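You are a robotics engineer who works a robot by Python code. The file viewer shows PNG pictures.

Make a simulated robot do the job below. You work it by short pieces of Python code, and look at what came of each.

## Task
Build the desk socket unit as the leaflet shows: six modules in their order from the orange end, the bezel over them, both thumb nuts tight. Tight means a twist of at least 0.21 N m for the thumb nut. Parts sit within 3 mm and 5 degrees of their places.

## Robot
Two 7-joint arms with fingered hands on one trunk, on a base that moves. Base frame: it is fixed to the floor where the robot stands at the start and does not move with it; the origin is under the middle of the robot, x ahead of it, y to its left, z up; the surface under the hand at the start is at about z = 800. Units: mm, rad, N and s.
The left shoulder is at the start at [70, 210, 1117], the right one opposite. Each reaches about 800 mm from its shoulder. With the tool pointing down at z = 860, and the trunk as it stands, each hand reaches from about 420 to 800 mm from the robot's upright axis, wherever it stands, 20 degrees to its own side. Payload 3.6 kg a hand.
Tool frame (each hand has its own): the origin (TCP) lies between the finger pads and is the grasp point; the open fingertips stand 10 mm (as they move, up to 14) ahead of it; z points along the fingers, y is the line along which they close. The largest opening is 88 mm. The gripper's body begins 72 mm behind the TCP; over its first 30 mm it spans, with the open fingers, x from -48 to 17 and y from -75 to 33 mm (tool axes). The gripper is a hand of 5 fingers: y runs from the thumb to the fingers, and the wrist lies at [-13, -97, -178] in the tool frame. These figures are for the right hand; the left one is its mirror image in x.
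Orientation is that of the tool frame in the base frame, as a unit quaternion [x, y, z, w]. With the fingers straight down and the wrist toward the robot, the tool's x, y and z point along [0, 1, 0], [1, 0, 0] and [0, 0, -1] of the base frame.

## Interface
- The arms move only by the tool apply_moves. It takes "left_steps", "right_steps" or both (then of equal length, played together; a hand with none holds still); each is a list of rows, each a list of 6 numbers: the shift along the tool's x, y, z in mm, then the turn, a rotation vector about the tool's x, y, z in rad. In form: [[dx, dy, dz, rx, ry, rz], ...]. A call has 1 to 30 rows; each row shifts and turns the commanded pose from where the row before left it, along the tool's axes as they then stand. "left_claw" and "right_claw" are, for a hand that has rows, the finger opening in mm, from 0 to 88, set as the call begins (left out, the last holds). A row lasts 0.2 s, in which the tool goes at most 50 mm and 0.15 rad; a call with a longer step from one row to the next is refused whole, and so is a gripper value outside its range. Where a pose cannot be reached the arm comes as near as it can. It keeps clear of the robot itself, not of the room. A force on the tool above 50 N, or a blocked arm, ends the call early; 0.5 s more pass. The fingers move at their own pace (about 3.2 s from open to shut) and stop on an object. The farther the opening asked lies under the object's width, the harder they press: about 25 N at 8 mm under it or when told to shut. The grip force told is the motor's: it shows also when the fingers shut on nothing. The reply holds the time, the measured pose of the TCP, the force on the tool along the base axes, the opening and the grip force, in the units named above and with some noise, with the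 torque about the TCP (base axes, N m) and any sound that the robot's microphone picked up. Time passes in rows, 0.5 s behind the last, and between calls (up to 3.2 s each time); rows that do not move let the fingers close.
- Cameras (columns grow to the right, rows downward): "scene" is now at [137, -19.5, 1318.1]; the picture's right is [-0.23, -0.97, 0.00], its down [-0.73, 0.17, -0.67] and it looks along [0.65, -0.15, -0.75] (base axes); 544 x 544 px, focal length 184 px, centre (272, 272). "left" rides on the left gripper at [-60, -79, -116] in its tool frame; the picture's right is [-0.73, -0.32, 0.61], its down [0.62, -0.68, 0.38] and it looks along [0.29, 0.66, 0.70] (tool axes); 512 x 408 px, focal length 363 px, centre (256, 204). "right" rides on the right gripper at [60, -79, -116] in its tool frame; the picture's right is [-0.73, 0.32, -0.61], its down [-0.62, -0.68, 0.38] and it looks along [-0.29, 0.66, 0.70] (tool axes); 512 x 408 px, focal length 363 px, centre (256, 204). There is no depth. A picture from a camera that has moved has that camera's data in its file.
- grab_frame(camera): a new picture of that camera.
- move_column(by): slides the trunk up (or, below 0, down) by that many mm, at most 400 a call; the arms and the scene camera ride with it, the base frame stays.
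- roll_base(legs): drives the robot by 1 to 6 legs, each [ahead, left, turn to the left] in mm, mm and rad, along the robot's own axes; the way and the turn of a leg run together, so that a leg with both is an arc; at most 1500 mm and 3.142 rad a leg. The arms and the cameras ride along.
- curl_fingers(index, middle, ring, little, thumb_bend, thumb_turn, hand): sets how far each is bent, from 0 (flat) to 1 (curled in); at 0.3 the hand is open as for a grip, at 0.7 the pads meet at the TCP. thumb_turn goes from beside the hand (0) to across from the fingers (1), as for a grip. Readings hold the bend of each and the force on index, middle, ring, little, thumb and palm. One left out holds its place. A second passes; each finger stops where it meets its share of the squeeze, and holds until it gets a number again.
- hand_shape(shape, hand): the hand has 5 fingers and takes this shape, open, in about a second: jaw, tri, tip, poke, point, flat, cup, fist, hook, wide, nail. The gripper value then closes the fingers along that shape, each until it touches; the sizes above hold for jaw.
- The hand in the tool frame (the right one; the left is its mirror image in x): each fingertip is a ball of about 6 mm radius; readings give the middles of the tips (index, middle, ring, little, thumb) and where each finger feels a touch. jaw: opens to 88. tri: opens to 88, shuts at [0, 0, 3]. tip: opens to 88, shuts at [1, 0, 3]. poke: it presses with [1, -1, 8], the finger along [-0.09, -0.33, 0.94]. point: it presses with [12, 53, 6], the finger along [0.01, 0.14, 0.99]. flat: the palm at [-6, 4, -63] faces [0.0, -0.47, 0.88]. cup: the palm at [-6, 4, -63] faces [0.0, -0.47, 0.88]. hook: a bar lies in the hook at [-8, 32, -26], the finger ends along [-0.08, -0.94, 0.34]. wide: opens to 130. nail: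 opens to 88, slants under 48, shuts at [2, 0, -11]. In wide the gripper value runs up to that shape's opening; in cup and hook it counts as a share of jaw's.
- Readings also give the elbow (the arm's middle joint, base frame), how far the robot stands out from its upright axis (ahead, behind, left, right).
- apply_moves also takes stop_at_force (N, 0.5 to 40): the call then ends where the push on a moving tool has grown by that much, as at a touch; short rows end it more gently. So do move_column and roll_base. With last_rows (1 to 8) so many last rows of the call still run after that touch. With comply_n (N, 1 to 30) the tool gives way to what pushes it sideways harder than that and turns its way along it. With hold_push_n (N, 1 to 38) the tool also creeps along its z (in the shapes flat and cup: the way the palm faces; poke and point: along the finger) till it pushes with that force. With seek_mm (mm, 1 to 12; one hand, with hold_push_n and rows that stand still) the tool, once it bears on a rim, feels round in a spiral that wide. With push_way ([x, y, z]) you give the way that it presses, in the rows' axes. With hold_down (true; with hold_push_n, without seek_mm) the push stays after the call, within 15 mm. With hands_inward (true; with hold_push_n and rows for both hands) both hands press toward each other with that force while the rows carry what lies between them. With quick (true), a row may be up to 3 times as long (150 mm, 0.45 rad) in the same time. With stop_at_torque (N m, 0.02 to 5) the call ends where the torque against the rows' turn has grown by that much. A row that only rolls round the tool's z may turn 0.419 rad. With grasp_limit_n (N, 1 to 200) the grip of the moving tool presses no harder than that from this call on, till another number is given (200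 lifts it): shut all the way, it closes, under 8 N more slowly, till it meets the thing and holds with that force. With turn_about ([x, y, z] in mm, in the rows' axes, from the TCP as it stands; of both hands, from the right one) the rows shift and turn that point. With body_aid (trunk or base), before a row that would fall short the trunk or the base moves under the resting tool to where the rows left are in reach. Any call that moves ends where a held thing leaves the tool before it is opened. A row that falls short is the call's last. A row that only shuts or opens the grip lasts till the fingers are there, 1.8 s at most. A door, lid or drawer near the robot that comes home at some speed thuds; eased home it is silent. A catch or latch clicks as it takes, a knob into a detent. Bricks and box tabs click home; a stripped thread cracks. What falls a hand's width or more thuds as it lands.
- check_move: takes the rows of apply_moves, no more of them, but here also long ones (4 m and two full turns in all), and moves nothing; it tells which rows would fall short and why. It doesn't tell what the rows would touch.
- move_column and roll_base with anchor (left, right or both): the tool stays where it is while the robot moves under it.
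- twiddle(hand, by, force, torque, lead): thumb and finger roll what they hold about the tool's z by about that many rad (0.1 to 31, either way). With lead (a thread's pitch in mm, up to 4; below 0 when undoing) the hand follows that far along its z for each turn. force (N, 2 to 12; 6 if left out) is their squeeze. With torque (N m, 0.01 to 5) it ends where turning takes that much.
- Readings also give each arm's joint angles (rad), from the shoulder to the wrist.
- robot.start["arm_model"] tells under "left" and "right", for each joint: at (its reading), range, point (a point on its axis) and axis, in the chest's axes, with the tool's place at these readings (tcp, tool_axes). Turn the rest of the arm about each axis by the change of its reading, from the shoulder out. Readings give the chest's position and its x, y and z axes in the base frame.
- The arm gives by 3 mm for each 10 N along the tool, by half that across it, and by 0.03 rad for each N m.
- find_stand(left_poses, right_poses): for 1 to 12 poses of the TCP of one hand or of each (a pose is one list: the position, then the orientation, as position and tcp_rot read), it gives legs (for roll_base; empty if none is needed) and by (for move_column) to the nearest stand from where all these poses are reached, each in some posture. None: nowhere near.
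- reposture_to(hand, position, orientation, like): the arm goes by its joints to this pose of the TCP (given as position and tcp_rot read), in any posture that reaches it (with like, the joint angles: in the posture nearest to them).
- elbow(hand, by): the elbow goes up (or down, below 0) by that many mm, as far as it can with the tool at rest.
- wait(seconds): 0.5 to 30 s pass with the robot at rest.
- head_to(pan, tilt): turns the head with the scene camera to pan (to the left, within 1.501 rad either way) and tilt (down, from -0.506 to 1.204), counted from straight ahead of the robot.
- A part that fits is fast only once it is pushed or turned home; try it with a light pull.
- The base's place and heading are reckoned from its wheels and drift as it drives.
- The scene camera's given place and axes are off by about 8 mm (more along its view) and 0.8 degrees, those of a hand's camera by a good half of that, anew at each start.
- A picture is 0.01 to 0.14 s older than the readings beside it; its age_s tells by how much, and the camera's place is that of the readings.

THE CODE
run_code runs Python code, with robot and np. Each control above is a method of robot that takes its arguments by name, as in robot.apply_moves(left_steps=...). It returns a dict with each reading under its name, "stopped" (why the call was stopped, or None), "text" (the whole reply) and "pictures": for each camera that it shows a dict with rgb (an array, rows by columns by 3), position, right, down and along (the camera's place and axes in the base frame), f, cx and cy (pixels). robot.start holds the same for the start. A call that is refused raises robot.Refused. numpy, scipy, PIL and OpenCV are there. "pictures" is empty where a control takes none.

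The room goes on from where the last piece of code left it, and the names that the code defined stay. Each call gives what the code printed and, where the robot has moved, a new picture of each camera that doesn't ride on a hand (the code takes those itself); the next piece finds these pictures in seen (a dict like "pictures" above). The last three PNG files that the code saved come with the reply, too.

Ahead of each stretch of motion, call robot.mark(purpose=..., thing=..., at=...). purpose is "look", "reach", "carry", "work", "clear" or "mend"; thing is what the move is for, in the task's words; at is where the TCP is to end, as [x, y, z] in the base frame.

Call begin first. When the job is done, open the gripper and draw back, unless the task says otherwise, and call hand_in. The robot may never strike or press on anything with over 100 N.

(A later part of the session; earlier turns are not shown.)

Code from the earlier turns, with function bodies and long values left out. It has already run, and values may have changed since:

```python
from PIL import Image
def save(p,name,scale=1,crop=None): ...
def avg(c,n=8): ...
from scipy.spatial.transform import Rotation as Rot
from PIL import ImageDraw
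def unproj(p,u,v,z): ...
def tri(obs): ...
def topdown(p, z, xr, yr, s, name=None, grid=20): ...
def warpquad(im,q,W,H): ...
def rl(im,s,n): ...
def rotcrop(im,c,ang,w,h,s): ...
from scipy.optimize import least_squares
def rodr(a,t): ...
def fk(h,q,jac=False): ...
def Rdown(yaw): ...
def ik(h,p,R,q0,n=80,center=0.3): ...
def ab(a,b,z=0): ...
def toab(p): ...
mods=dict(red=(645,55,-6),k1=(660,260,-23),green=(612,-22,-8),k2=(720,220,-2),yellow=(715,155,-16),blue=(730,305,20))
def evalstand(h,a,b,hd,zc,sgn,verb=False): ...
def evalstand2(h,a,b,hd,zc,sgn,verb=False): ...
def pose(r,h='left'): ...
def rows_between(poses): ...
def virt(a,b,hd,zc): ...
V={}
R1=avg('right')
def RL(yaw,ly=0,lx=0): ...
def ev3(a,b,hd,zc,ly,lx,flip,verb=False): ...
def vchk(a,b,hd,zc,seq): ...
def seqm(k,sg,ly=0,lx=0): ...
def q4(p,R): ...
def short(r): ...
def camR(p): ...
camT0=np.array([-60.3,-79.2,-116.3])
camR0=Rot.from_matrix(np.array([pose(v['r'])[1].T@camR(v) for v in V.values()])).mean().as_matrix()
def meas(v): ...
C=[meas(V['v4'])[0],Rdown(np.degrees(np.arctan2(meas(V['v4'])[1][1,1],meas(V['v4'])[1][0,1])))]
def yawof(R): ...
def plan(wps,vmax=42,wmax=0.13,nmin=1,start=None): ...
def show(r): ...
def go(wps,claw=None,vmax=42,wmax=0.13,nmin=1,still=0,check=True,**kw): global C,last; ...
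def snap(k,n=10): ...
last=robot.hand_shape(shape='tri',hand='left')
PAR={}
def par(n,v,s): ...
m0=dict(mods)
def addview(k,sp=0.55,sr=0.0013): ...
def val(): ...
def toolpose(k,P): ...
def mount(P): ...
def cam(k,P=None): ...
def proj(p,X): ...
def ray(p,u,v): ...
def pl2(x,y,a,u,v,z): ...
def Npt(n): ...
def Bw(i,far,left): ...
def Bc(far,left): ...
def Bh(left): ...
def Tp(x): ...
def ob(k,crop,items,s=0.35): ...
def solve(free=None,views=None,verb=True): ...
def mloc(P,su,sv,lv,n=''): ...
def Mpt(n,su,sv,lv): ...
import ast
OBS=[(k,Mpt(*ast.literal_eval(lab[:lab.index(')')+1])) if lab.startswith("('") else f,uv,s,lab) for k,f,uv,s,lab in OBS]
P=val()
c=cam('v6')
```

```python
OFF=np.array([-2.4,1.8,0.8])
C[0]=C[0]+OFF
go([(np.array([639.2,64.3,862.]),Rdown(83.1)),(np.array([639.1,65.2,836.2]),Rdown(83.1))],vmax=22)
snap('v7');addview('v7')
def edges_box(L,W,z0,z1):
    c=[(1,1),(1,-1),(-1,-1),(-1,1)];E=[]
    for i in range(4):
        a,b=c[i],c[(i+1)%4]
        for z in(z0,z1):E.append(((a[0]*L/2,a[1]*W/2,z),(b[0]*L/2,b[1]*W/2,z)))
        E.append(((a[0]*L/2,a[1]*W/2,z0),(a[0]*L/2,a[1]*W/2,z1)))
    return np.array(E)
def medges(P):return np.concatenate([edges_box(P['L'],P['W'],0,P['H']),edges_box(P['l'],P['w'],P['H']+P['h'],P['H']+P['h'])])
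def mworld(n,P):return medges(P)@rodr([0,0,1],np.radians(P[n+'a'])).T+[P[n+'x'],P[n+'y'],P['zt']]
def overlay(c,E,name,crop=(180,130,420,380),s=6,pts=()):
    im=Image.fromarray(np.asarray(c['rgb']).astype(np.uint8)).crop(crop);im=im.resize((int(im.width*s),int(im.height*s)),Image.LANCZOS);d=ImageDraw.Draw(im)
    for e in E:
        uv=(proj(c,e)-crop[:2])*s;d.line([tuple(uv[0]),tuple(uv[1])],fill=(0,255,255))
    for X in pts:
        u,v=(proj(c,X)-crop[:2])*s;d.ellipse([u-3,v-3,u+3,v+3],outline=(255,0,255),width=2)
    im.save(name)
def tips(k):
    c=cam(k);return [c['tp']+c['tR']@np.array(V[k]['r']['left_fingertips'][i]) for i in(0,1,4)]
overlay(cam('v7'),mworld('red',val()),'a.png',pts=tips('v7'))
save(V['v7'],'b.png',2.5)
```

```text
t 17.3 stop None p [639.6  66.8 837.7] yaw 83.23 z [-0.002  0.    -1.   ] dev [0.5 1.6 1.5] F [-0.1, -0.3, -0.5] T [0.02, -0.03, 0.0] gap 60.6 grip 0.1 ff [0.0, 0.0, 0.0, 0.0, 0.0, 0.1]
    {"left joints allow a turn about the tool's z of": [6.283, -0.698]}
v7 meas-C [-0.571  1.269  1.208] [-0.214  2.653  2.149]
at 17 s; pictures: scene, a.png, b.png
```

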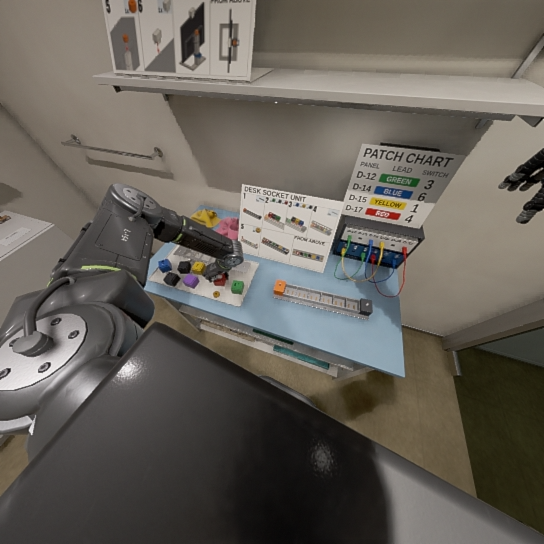

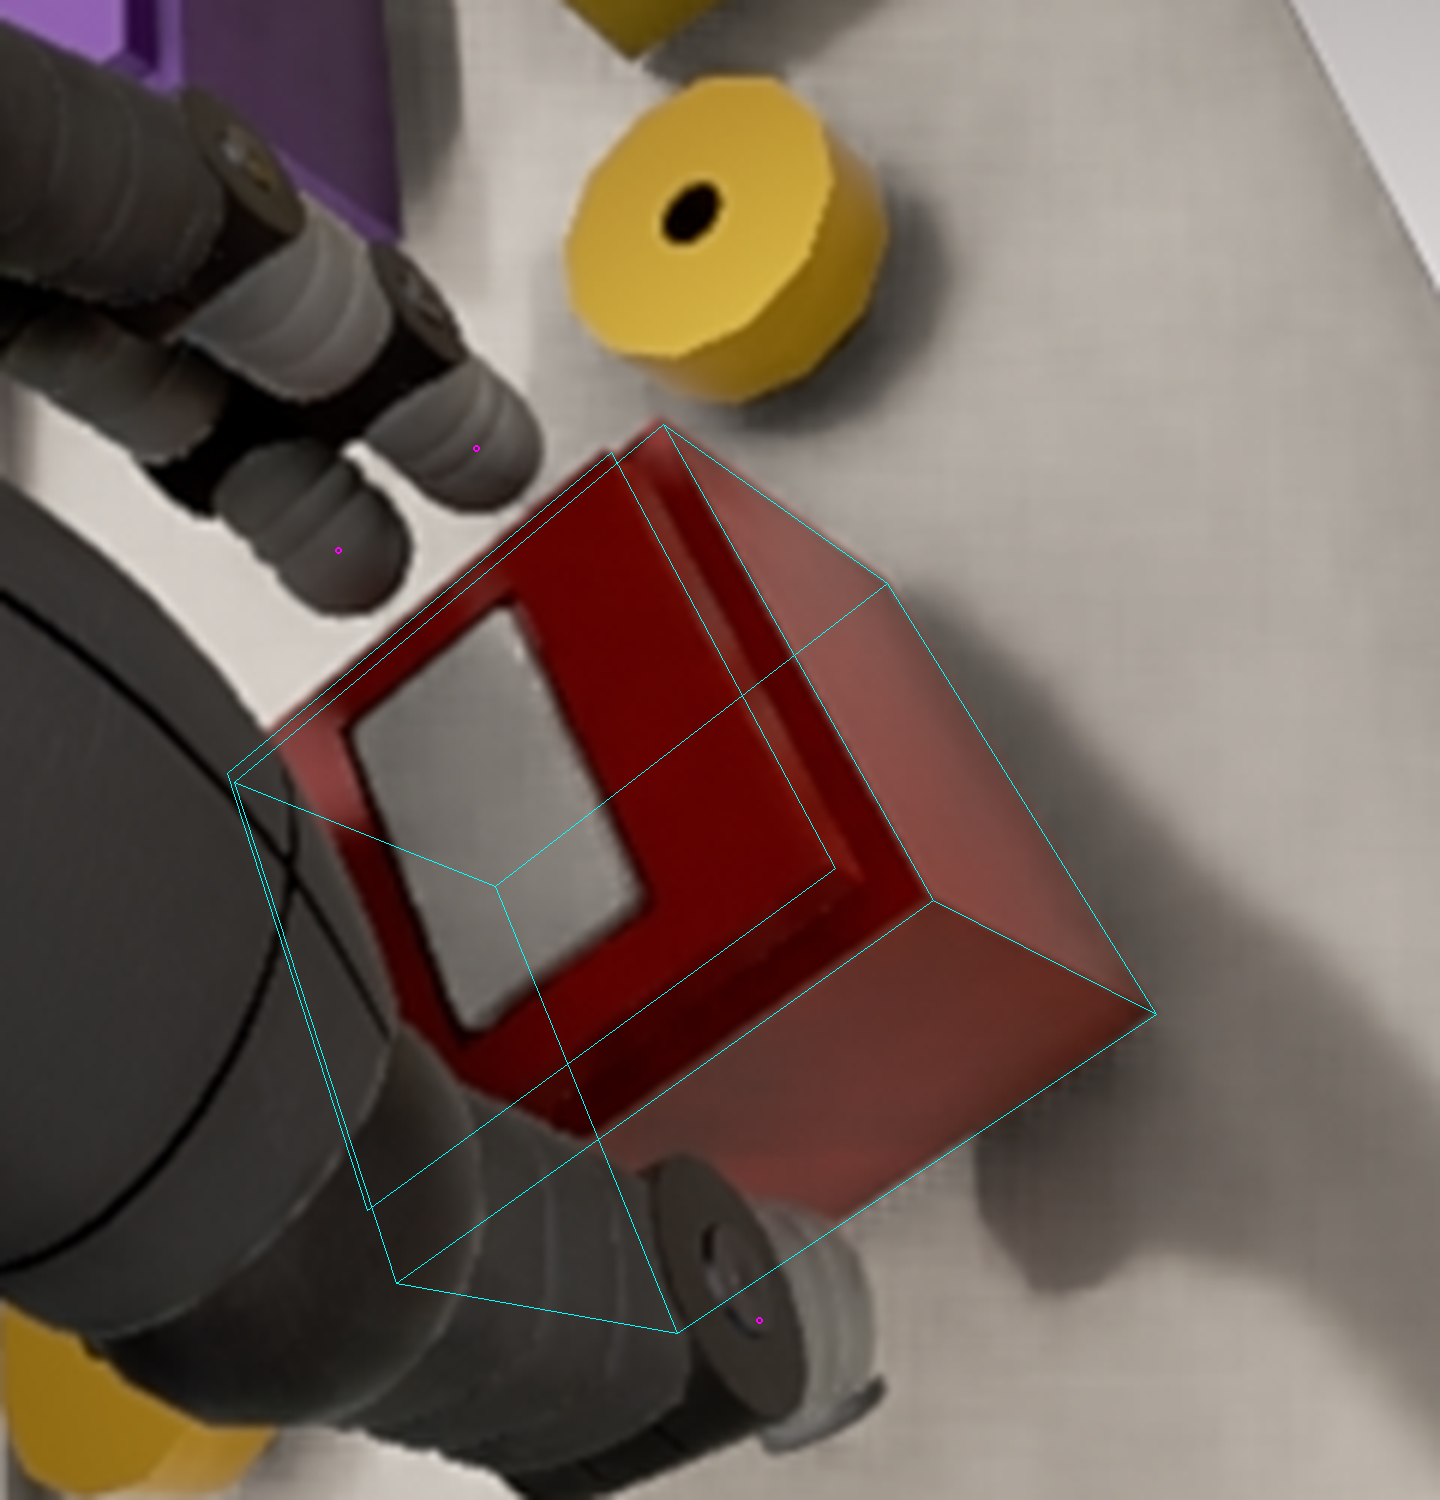

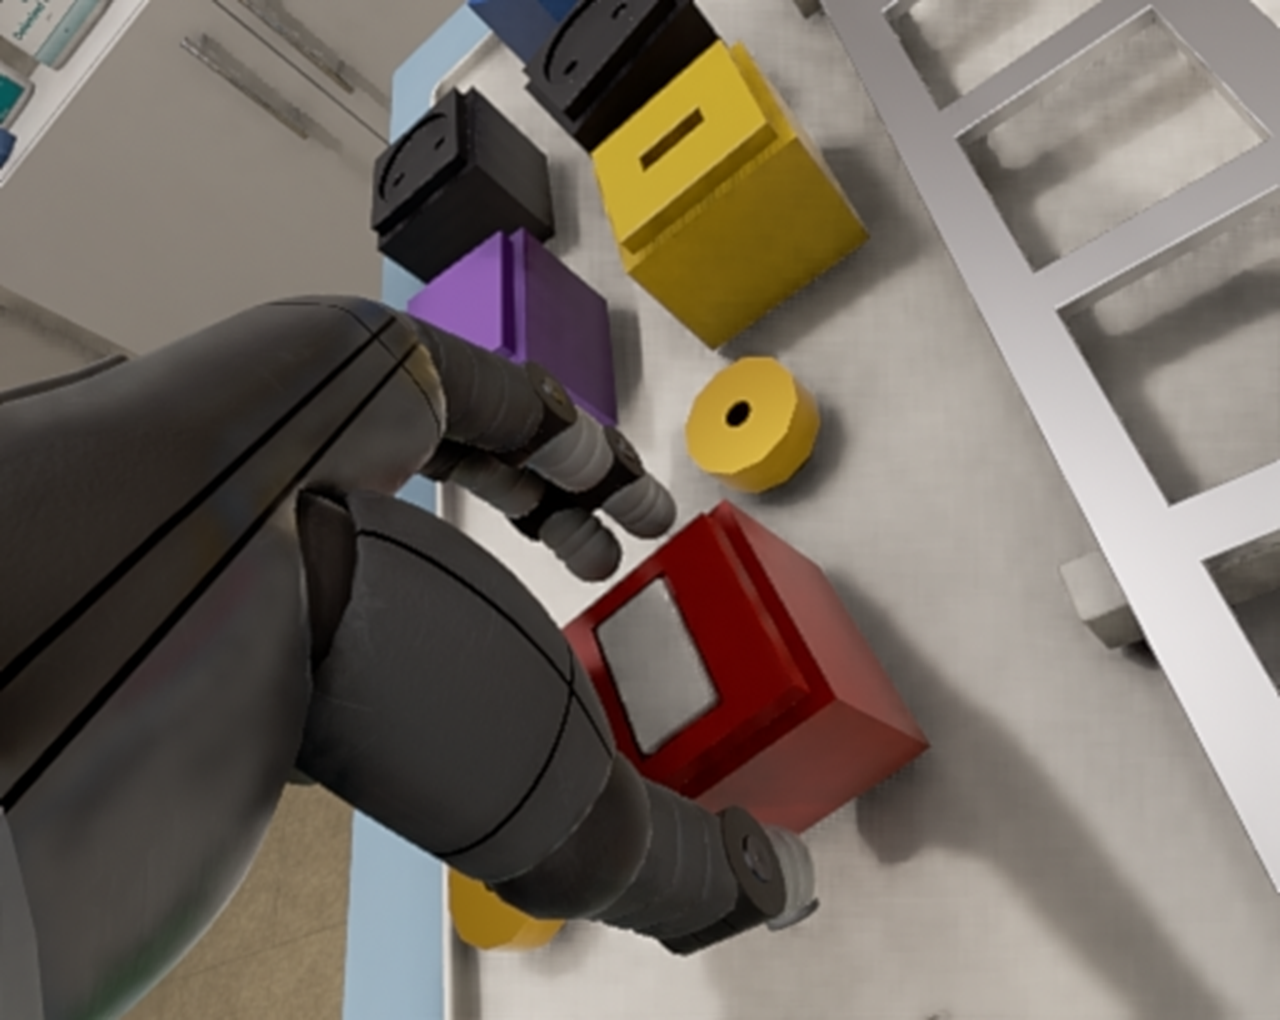

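```python
C[0]=C[0]+[-0.3,0.8,0.8]
go([(np.array([639.1,65.4,836.0]),Rdown(83.1))],claw=30,still=2)
print(last['text'])
snap('v8');addview('v8')
overlay(cam('v8'),mworld('red',val()),'a.png',pts=tips('v8'))
```

```text
t 18.5 stop None p [639.   65.2 836.7] yaw 83.23 z [-0.004  0.    -1.   ] dev [-0.1 -0.2  0.7] F [0.1, 0.2, 0.6] T [-0.03, -0.03, 0.0] gap 33.9 grip 19.2 ff [11.0, 11.1, 0.1, 0.1, 22.2, 0.0]
    {'left_mean force': [-0.18, 0.02, -0.07], 'left_touch': [[-6.6, 20.8, 2.3], [7.3, 20.9, 3.2], None, None, [-0.2, -21.2, 1.5]], 'right_mean force': [0.01, -0.09, 0.19], "left joints allow a turn about the tool's z of": [6.283, -0.698]}
t: 18.5
left_position: [639.0, 65.2, 836.7]
left_tcp_rot: [0.059, 0.998, 0.0, -0.002]
left_wrist_force: [0.1, 0.2, 0.6]
left_mean force: [-0.18, 0.02, -0.07]
left_wrist_torque: [-0.03, -0.03, 0.0]
left_finger_gap: 33.9
left_grip_force: 19.2
left_shape: tri
left_bend: [0.54, 0.54, 0.97, 0.98, 0.55, 1.0]
left_finger forces: [11.0, 11.1, 0.1, 0.1, 22.2, 0.0]
left_fingertips: [[-6.0, 24.3, 3.4], [7.3, 24.6, 3.2], [20.5, -5.9, -49.2], [29.1, -6.9, -54.2], [-0.2, -25.6, 2.0]]
left_touch: [[-6.6, 20.8, 2.3], [7.3, 20.9, 3.2], -, -, [-0.2, -21.2, 1.5]]
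left_joint angles: [1.452, 0.892, -2.367, 1.536, 1.211, -1.285, 2.843]
left_elbow: [524.6, 134.1, 1243.2]
right_position: [439.5, -546.0, 1298.8]
right_tcp_rot: [0.863, 0.504, 0.0, -0.001]
right_wrist_force: [0.0, -0.6, -0.1]
right_mean force: [0.01, -0.09, 0.19]
right_wrist_torque: [-0.01, 0.02, -0.03]
right_finger_gap: 87.9
right_grip_force: 0.2
right_shape: jaw
right_bend: [0.3, 0.3, 0.3, 0.3, 0.3, 0.97]
right_finger forces: [0.0, 0.0, 0.0, 0.0, 0.0, 0.0]
right_fingertips: [[4.9, 48.9, 1.8], [-8.7, 50.2, 3.0], [-22.9, 50.3, 0.3], [-37.1, 47.8, -16.0], [-0.6, -49.7, 0.9]]
right_joint angles: [2.15, 0.883, -1.696, 1.836, -1.658, 1.412, -2.178]
right_elbow: [82.1, -613.7, 1406.2]
left joints allow a turn about the tool's z of: [6.283, -0.698]
trunk travel left (down, up): [-824.0, 116.0]
robot x, y, heading: [69.9, -113.9, -0.509]
stands out: [597.0, 267.0, 512.0, 497.0]
chest position: [75.2, -112.9, 1288.5]
chest axes: [[0.8715, -0.4903, -0.0028], [0.4903, 0.8716, -0.0004], [0.0026, -0.0011, 1.0]]
head pan, tilt: [0.45, 0.948]
v8 meas-C [-0.507  0.163  0.257] [0.172 3.937 1.263]
at 18 s; pictures: scene, a.png
```

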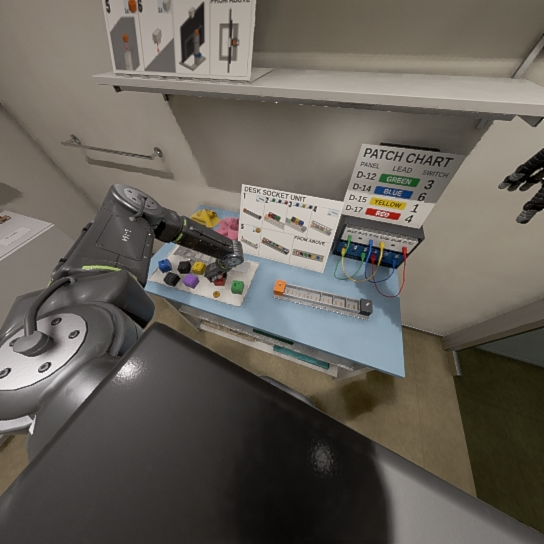

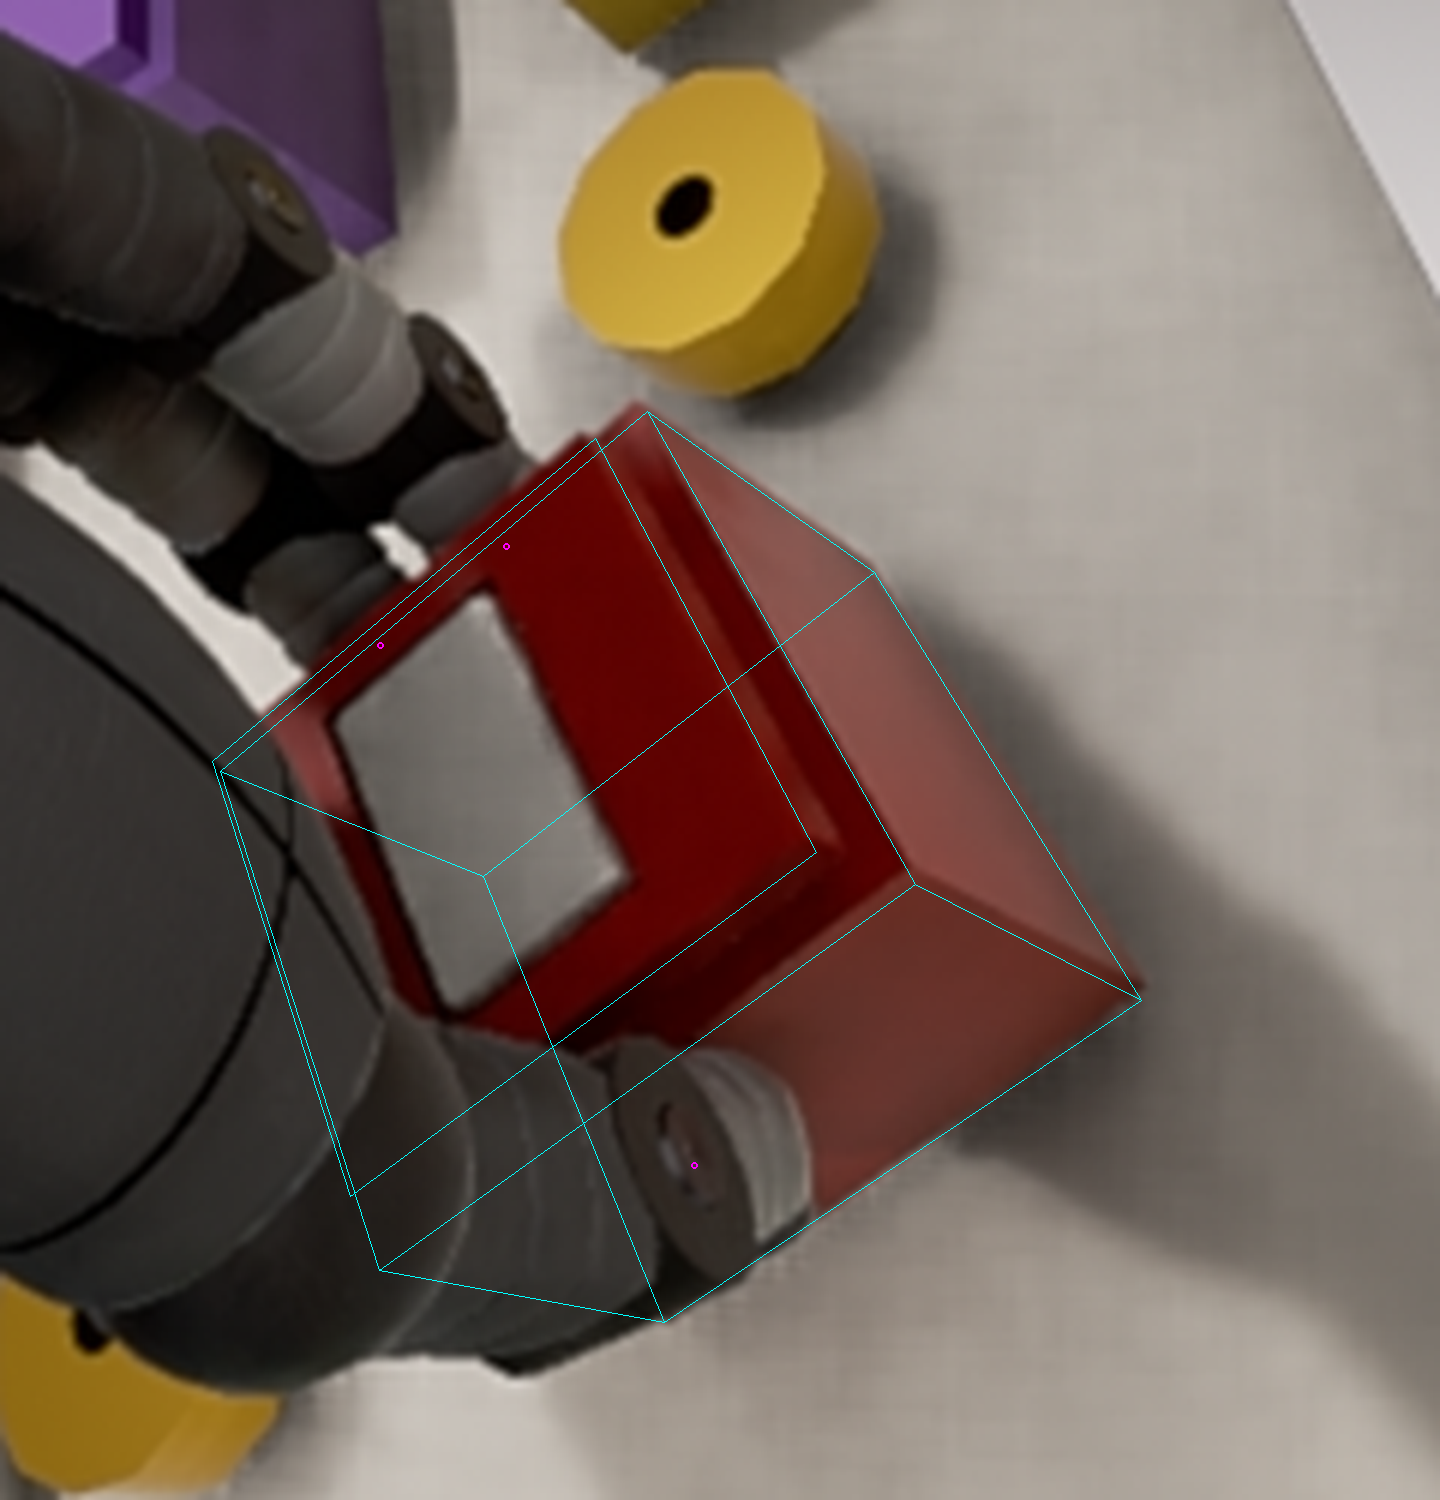

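```python
for k in['v3','v4']:addview(k)
print(unproj(cam('v3'),953/2,686/2,838),unproj(cam('v4'),978/2,701/2,838))
o=(unproj(cam('v3'),953/2,686/2,838)+unproj(cam('v4'),978/2,701/2,838))/2
s1=o+[561-607,-231+178,0];print(s1)
robot.mark(purpose='carry',thing='red module',at=[float(s1[0]),float(s1[1]),836])
go([(np.array([639.1,65.4,872.]),Rdown(83.1)),(np.array([632,35,903.]),Rdown(70)),(np.array([s1[0]+8,s1[1]+28,905.]),Rdown(-11)),(np.array([s1[0],s1[1],886.]),Rdown(-19))])
snap('v9');addview('v9');save(V['v9'],'a.png',2.5);save(V['v9'],'b.png',6,(200,120,460,380))
```

```text
[ 610.95  -177.504  838.   ] [ 611.485 -177.558  838.   ]
[ 565.218 -230.531  838.   ]
t 22.6 stop None p [ 567.9 -233.2  885. ] yaw -18.80 z [-0.006  0.001 -1.   ] dev [ 2.682 -2.669 -1.   ] F [0.1, 0.5, 0.4] T [0.01, 0.01, -0.03] gap 34.1 grip 13.2 ff [5.9, 7.6, 0.1, 0.0, 13.6, 0.0]
    {'left_touch': [[-7.2, 19.3, 3.0], [7.8, 19.6, 2.6], None, None, [-0.9, -23.0, 1.6]], "left joints allow a turn about the tool's z of": [3.142, -1.92]}
v9 meas-C [ 1.491 -2.107 -0.989] [1.745 4.603 2.026]
at 23 s; pictures: scene, a.png, b.png
```

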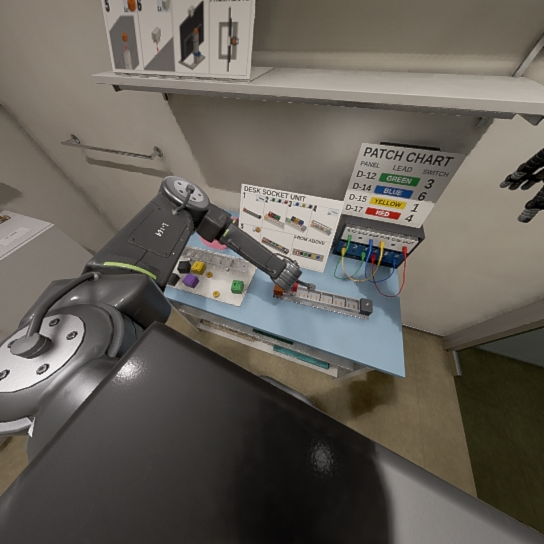

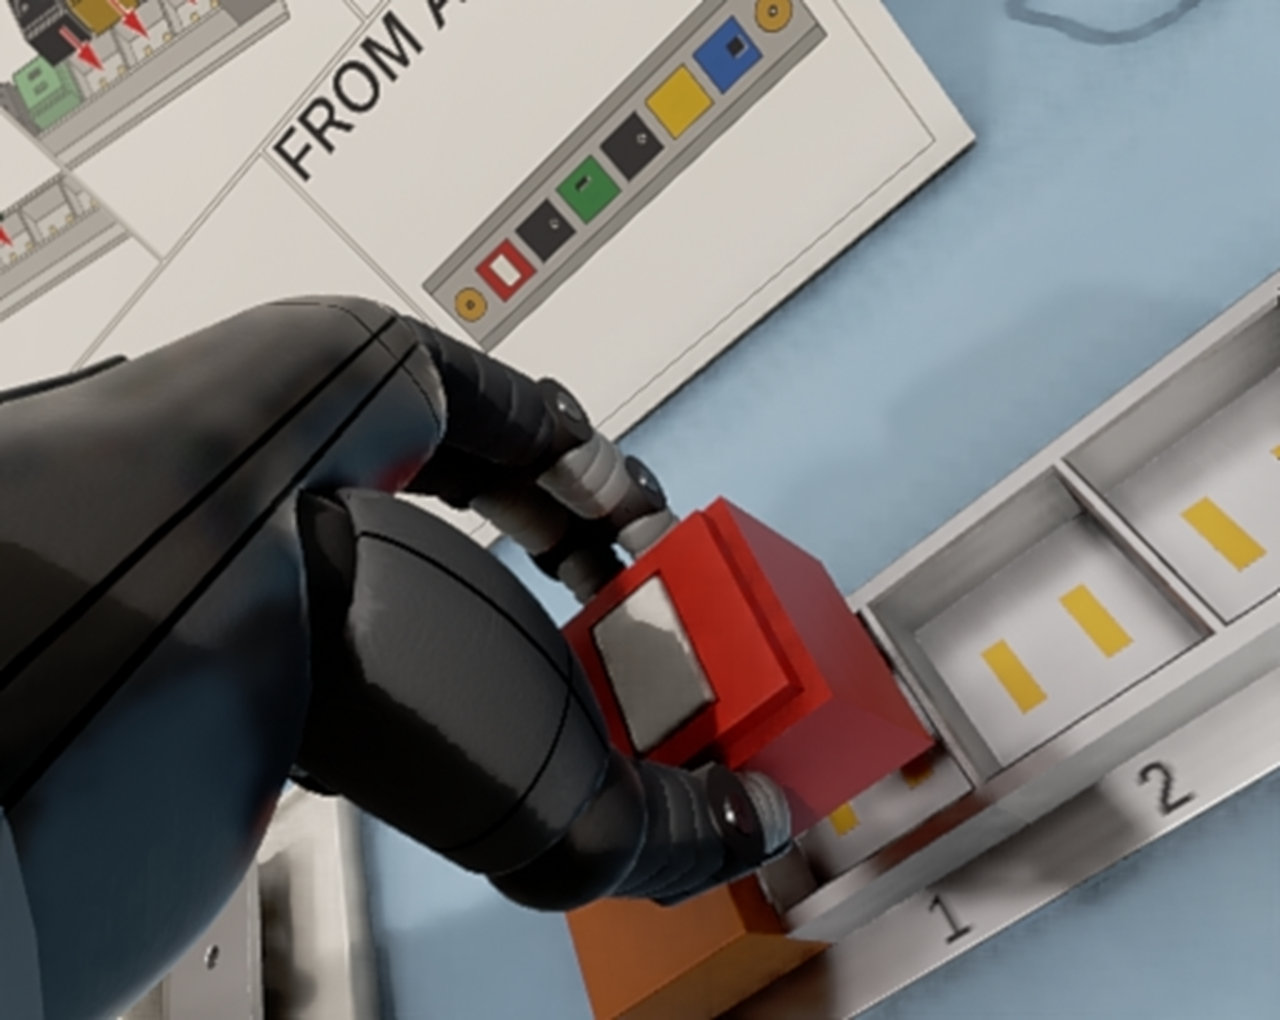

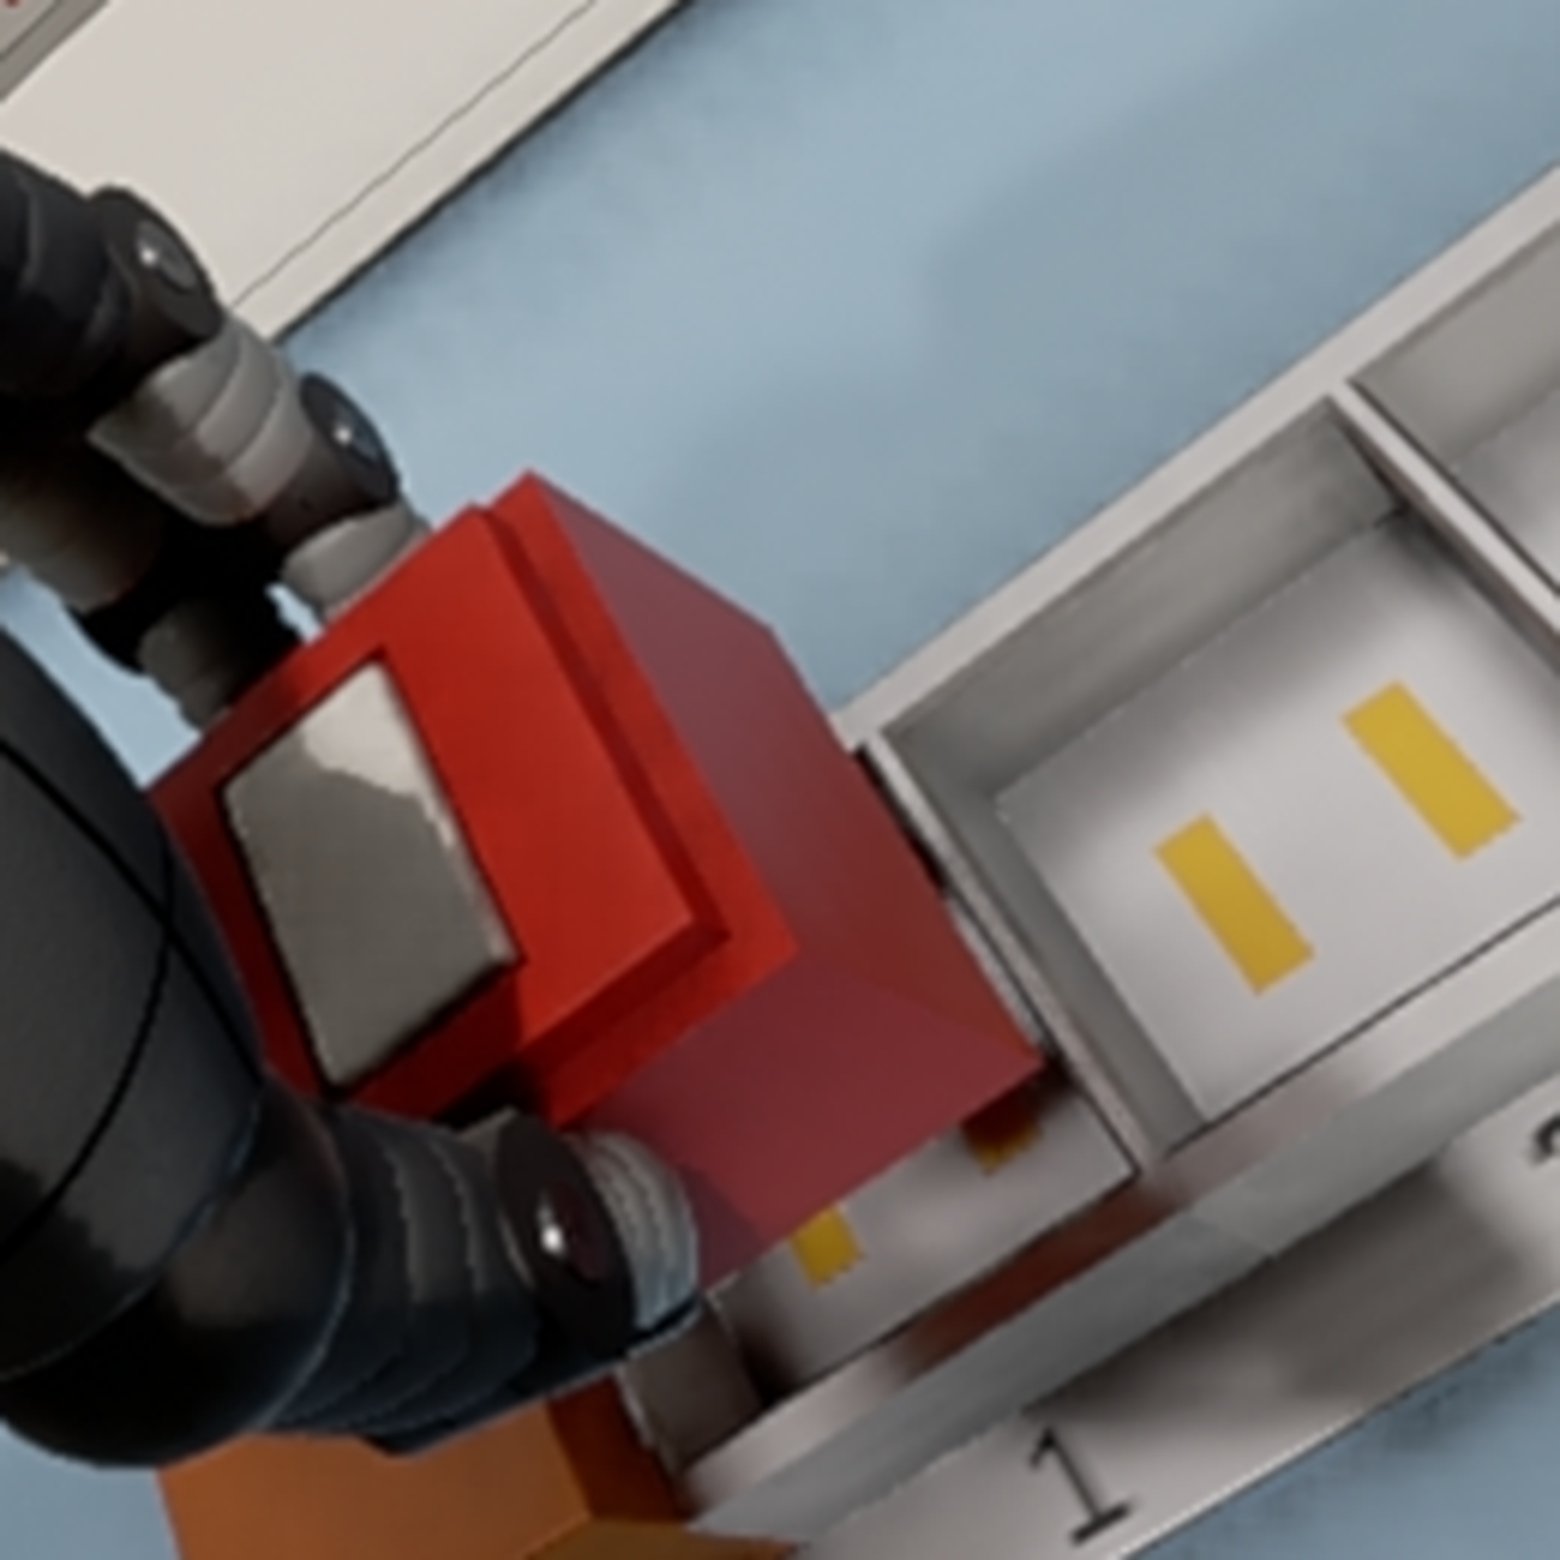

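```python
for n,v in dict(rx=525,ry=-346,ra=-19,rf=805,rw=826,pl=46.5,pw=43.5,pv=10,pa=16,pb=5,rb=839,ow=26,oe=147,ol=187,rfl=805,sh=857).items():par(n,v,20)
def Rw(P,u,v,z):return pl2(P['rx'],P['ry'],P['ra'],u,v,z)
def Rp(i,far,left,top=1):return lambda P,c:Rw(P,far*P['pw']/2,(3.5-i)*P['pitch']+left*P['pl']/2,P['rw'] if top else P['rf'])
def Rd(i,side,far,left):return lambda P,c:Rw(P,far*P['pa']/2,(3.5-i)*P['pitch']+side*P['pv']+left*P['pb']/2,P['rf']+0.2)
def Ro(end,far,outer,top=1):return lambda P,c:Rw(P,far*P['ow'],end*(P['ol'] if outer else P['oe']),P['rb'] if top else P['rfl'])
RM0=np.diag([-1.,1,-1])
def addheld(g):
    for i,v in enumerate([0,0,32]):par(f'{g}t{i}',v,3);par(f'{g}q{i}',0,0.03)
def held(g,P):return np.array([P[f'{g}t{i}'] for i in range(3)]),Rot.from_rotvec([P[f'{g}q{i}'] for i in range(3)]).as_matrix()@RM0
def Hp(g,su,sv,lv):
    def f(P,c):
        t,Q=held(g,P);return c['tp']+c['tR']@(t+Q@mloc(P,su,sv,lv))
    return f
HC=[(1,1,2),(1,1,1),(1,1,0),(1,-1,0),(1,-1,1),(1,-1,2)]
def obheld(k,g,crop,pts):
    addheld(g);ob(k,crop,[(Hp(g,*h),*p) for h,p in zip(HC,pts) if p])
obheld('v9','g1',(200,120,6),[(473,503),(529,470),(768,625),(1042,1064),(797,947),(692,917)])
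ob('v9',(200,120,6),[(Rp(2,1,1),885,735),(Rp(2,1,-1),1329,396),(Rp(2,-1,1),1163,1158),(Rp(1,-1,-1),1138,1175),(Rp(1,1,-1),862,750),(Rp(1,-1,1),672,1480),(Rp(3,1,1),1350,381),(Rp(2,1,1,0),995,797),(Rp(2,1,-1,0),1403,510),
(Rd(2,1,1,1),1152,850),(Rd(2,1,1,-1),1207,813),(Rd(2,1,-1,-1),1314,957),(Rd(2,1,-1,1),1258,996),(Rd(2,-1,1,1),1340,718),(Rd(2,-1,1,-1),1398,679),(Rd(2,-1,-1,-1),1522,820),(Rd(2,-1,-1,1),1463,860),(Rd(1,1,-1,1),815,1288),(Rd(1,1,-1,-1),865,1257),(Ro(1,-1,0),592,1520),(Ro(1,-1,0,0),805,1548)])
ob('v9',(0,0,2.5),[(Rp(2,-1,-1),1214,632),(Rp(3,-1,1),1227,623),(Rd(3,1,1,1),1182,514),(Rd(3,1,1,-1),1206,496),(Rd(3,1,-1,-1),1267,554),(Rd(3,1,-1,1),1242,572),(Bh(-1),211,958)],0.5)
ob('v3',(0,0,2),[(Ro(1,1,1),953,686)],0.6);ob('v4',(0,0,2),[(Ro(1,1,1),978,701)],0.6)
ob('v7',(180,130,6),[('red',1,1,1,661,416),('red',1,1,0,886,578),('red',1,-1,0,1153,1012),('red',1,-1,1,928,899),(Npt('n1'),692,212),('yellow',-1,-1,0,634,60),(Tp([-6.8,34.9,3.6]),476,446),(Tp([7.2,34.9,3.1]),343,547)],0.5)
ob('v7',(0,0,2.5),[('yellow',1,-1,0,871,237),('yellow',-1,-1,1,629,273),('k1',1,-1,0,554,233),('k1',1,1,1,471,88),(Bw(5,-1,1),1056,311),(Bw(5,-1,-1),1170,505),(Bw(6,-1,1),1201,561),(Bw(4,-1,1),955,136),(Bw(4,-1,-1),1034,271),(Bw(4,1,1),1154,6)],0.6)
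PAR['W'][1:]=[42,0.1]
solve()
def slotpose(k,g,i,dz=0):
    P=val();c=cam(k);t,Q=held(g,P)
    Rm=rodr([0,0,1],np.radians(P['ra']-90));Rt=Rm@Q.T
    pt=Rw(P,0,(3.5-i)*P['pitch'],P['rf']+dz)-Rt@t
    print('held',t,np.degrees([P[f'{g}q{j}'] for j in range(3)]),'target',pt,'yaw',yawof(Rt),Rt[:,2],'now',c['tp'],yawof(c['tR']),c['tR'][:,2])
    return pt,Rt
pt,Rt=slotpose('v9','g1',1)
def redges(P,ids):
    return np.concatenate([edges_box(P['pw'],P['pl'],P['rw'],P['rw'])@rodr([0,0,1],np.radians(P['ra'])).T+Rw(P,0,(3.5-i)*P['pitch'],0) for i in ids])
def hedges(k,g):
    P=val();c=cam(k);t,Q=held(g,P);return (medges(P)@Q.T+t)@c['tR'].T+c['tp']
overlay(cam('v9'),np.concatenate([redges(val(),[1,2,3]),hedges('v9','g1')]),'a.png',(210,140,510,400),5)
```

```text
rms 1.16 outl [('v1', "('yellow', 1, 1, 2)(858, 178)", [1.7, -1.1]), ('v1', "('k2', 1, 1, 2)(496, 438)", [0.6, -1.0]), ('v1', "('purple', 1, 1, 2)(986, 540)", [1.3, -0.5]), ('v0', "('red', 1, -1, 2)(1125, 194)", [-1.2, 0.3]), ('v0', "('purple', -1, -1, 2)(702, 732)", [0.4, -1.3]), ('v0', '(985, 147)', [1.2, -0.9]), ('v5', '(745, 202)', [0.2, -1.1]), ('v6', "('red', -1, 1, 2)(450, 752)", [1.2, -1.0]), ('v6', "('purple', 1, 1, 1)(470, 881)", [-0.4, 1.2]), ('v9', '(995, 797)', [-1.9, 1.0]), ('v9', '(1403, 510)', [-0.6, -1.5])]
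ct0=3.40±0.42 cr0=-0.0034±0.0012 ct1=0.96±1.11 cr1=0.0040±0.0012 ct2=-1.05±0.93 cr2=-0.0040±0.0049 fs=0.9952±0.0023 k1=0.0025±0.0027 L=44.60±0.13 W=41.91±0.09 H=33.99±0.16 l=38.76±0.14 w=35.86±0.14 h=4.76±0.12 zt=803.84±1.07 zn=816.11±1.09 redx=638.84±0.41 redy=66.29±0.89 reda=-6.71±0.32 k1x=653.52±1.27 k1y=273.35±1.16 k1a=-20.70±0.37 greenx=595.69±0.44 greeny=-11.67±0.70 greena=-11.01±0.36 k2x=713.89±1.07 k2y=232.61±1.34 k2a=-1.53±0.40 yellowx=704.84±0.77 yellowy=166.10±1.23 yellowa=-15.30±0.34 bluex=728.74±1.51 bluey=322.93±1.50 bluea=21.57±0.43 purplex=637.22±0.87 purpley=188.04±1.00 purplea=-24.34±0.38 n1x=673.16±0.58 n1y=118.24±1.09 bx=760.03±0.61 by=120.88±1.46 ba=-20.52±0.29 bz=821.61±1.07 pitch=49.21±0.13 wl=39.47±0.17 ww=37.12±0.16 bL=187.40±0.45 bW=28.98±0.23 bh=167.56±0.42 s0x=-5.00±1.92 s0y=-0.12±1.61 s0a=0.0098±0.0019 hred=4.71±0.19 rx=527.35±1.47 ry=-345.85±0.72 ra=-18.36±0.29 rf=805.60±1.17 rw=828.10±1.13 pl=46.83±0.17 pw=43.54±0.20 pv=10.08±0.06 pa=16.00±0.13 pb=5.74±0.11 rb=843.97±2.19 ow=26.49±0.62 oe=146.89±1.24 ol=186.14±0.99 rfl=808.01±2.70 sh=857.00±20.00 g1t0=-1.80±0.37 g1q0=0.0116±0.0038 g1t1=-0.98±0.86 g1q1=-0.0369±0.0043 g1t2=31.78±1.00 g1q2=-0.0048±0.0059
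held [-1.797 -0.976 31.783] [ 0.663 -2.112 -0.275] target [ 566.871 -228.696  837.439] yaw -18.64311412840498 [ 0.023  0.031 -0.999] now [ 566.714 -232.879  884.689] -18.893341512614366 [-0.005  0.002 -1.   ]
at 23 s; pictures: a.png
```

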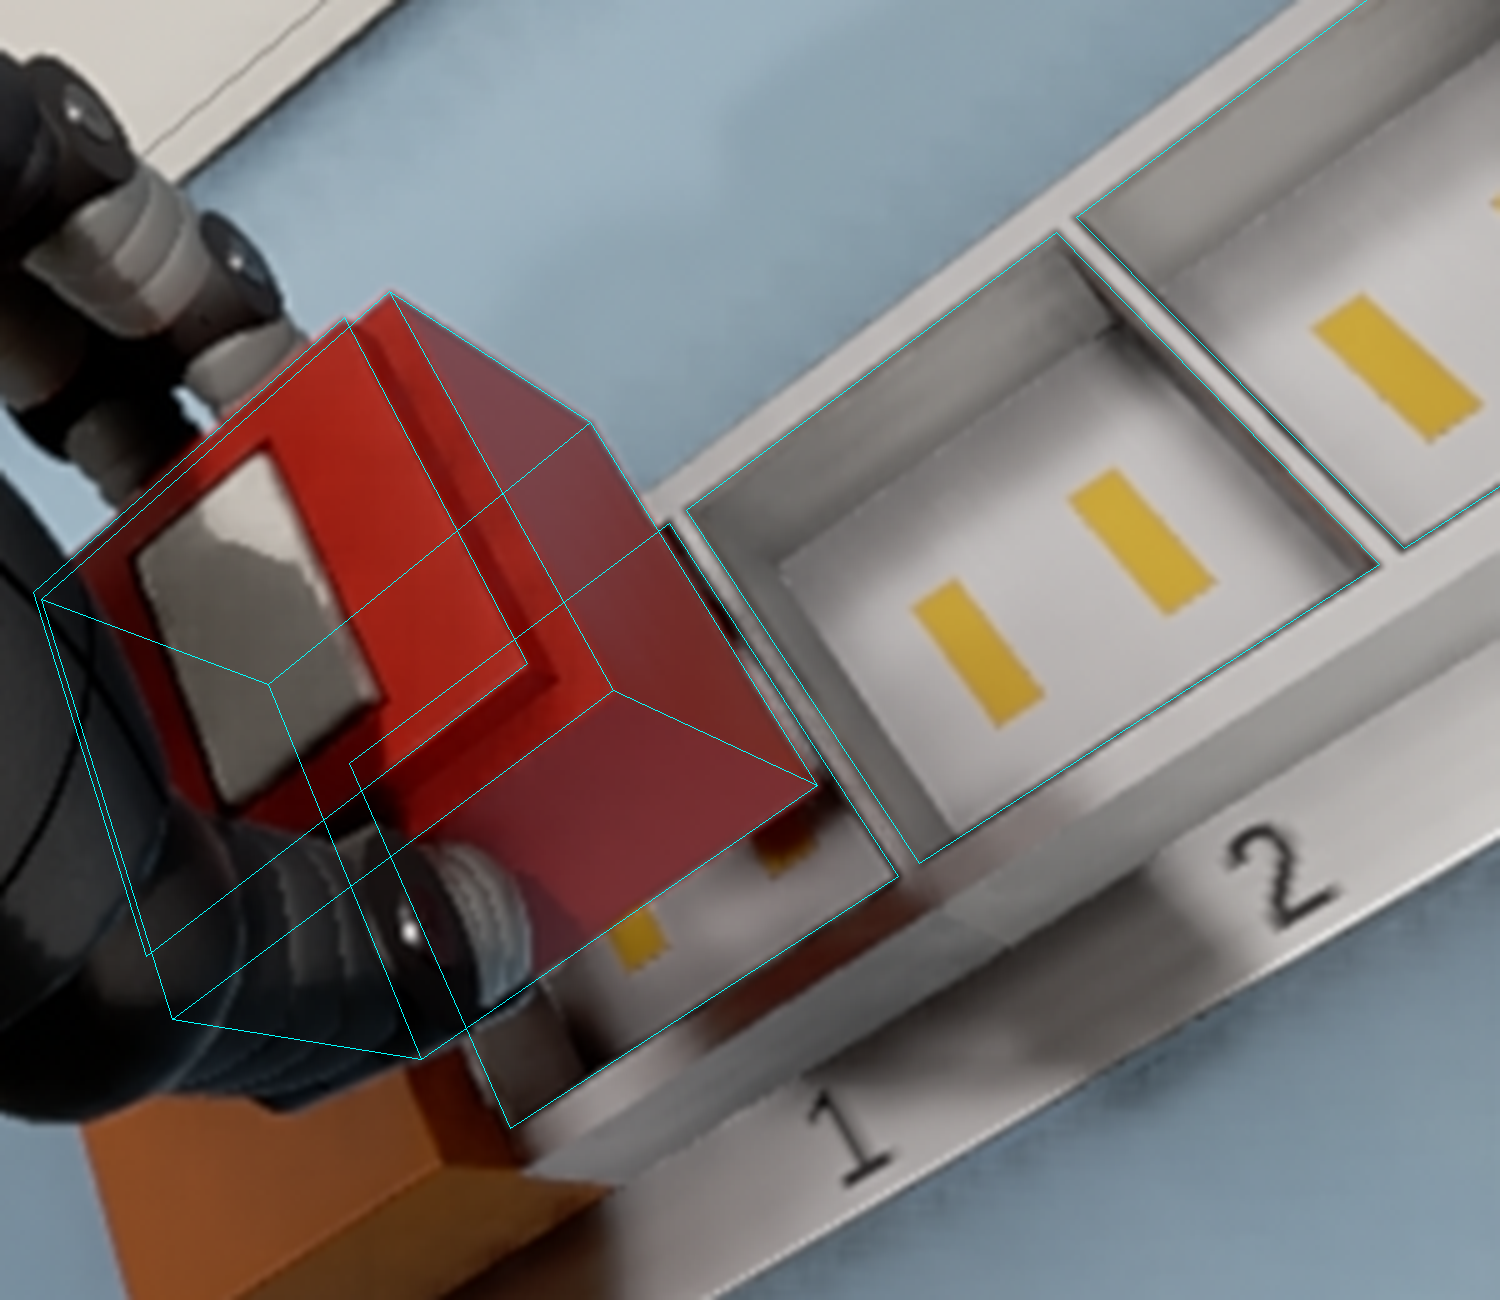

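```python
def sync(k):
    c=cam(k);C[0]=c['tp'].copy();C[1]=c['tR'].copy()
sync('v9')
go([(pt+[0,0,38],Rt),(pt+[0,0,25.5],Rt)],vmax=12)
snap('v10');addview('v10')
CR=(210,140,510,400)
overlay(cam('v10'),[],'a.png',CR,5)
overlay(cam('v10'),np.concatenate([redges(val(),[1,2,3]),hedges('v10','g1')]),'b.png',CR,5)
```

```text
t 24.0 stop None p [ 567.3 -227.9  863.7] yaw -18.82 z [ 0.024  0.032 -0.999] dev [0.429 0.796 0.761] F [0.2, 0.6, -1.0] T [0.0, 0.02, 0.03] gap 34.1 grip 12.5 ff [5.7, 7.3, 0.1, 0.0, 13.1, 0.1]
    {'left_touch': [[-7.2, 19.1, 3.7], [6.2, 18.4, 3.1], None, None, [-0.2, -23.4, 2.3]], "left joints allow a turn about the tool's z of": [3.142, -1.745]}
v10 meas-C [0.346 0.765 0.698] [-0.159 -1.651 -3.802]
at 24 s; pictures: scene, a.png, b.png
```

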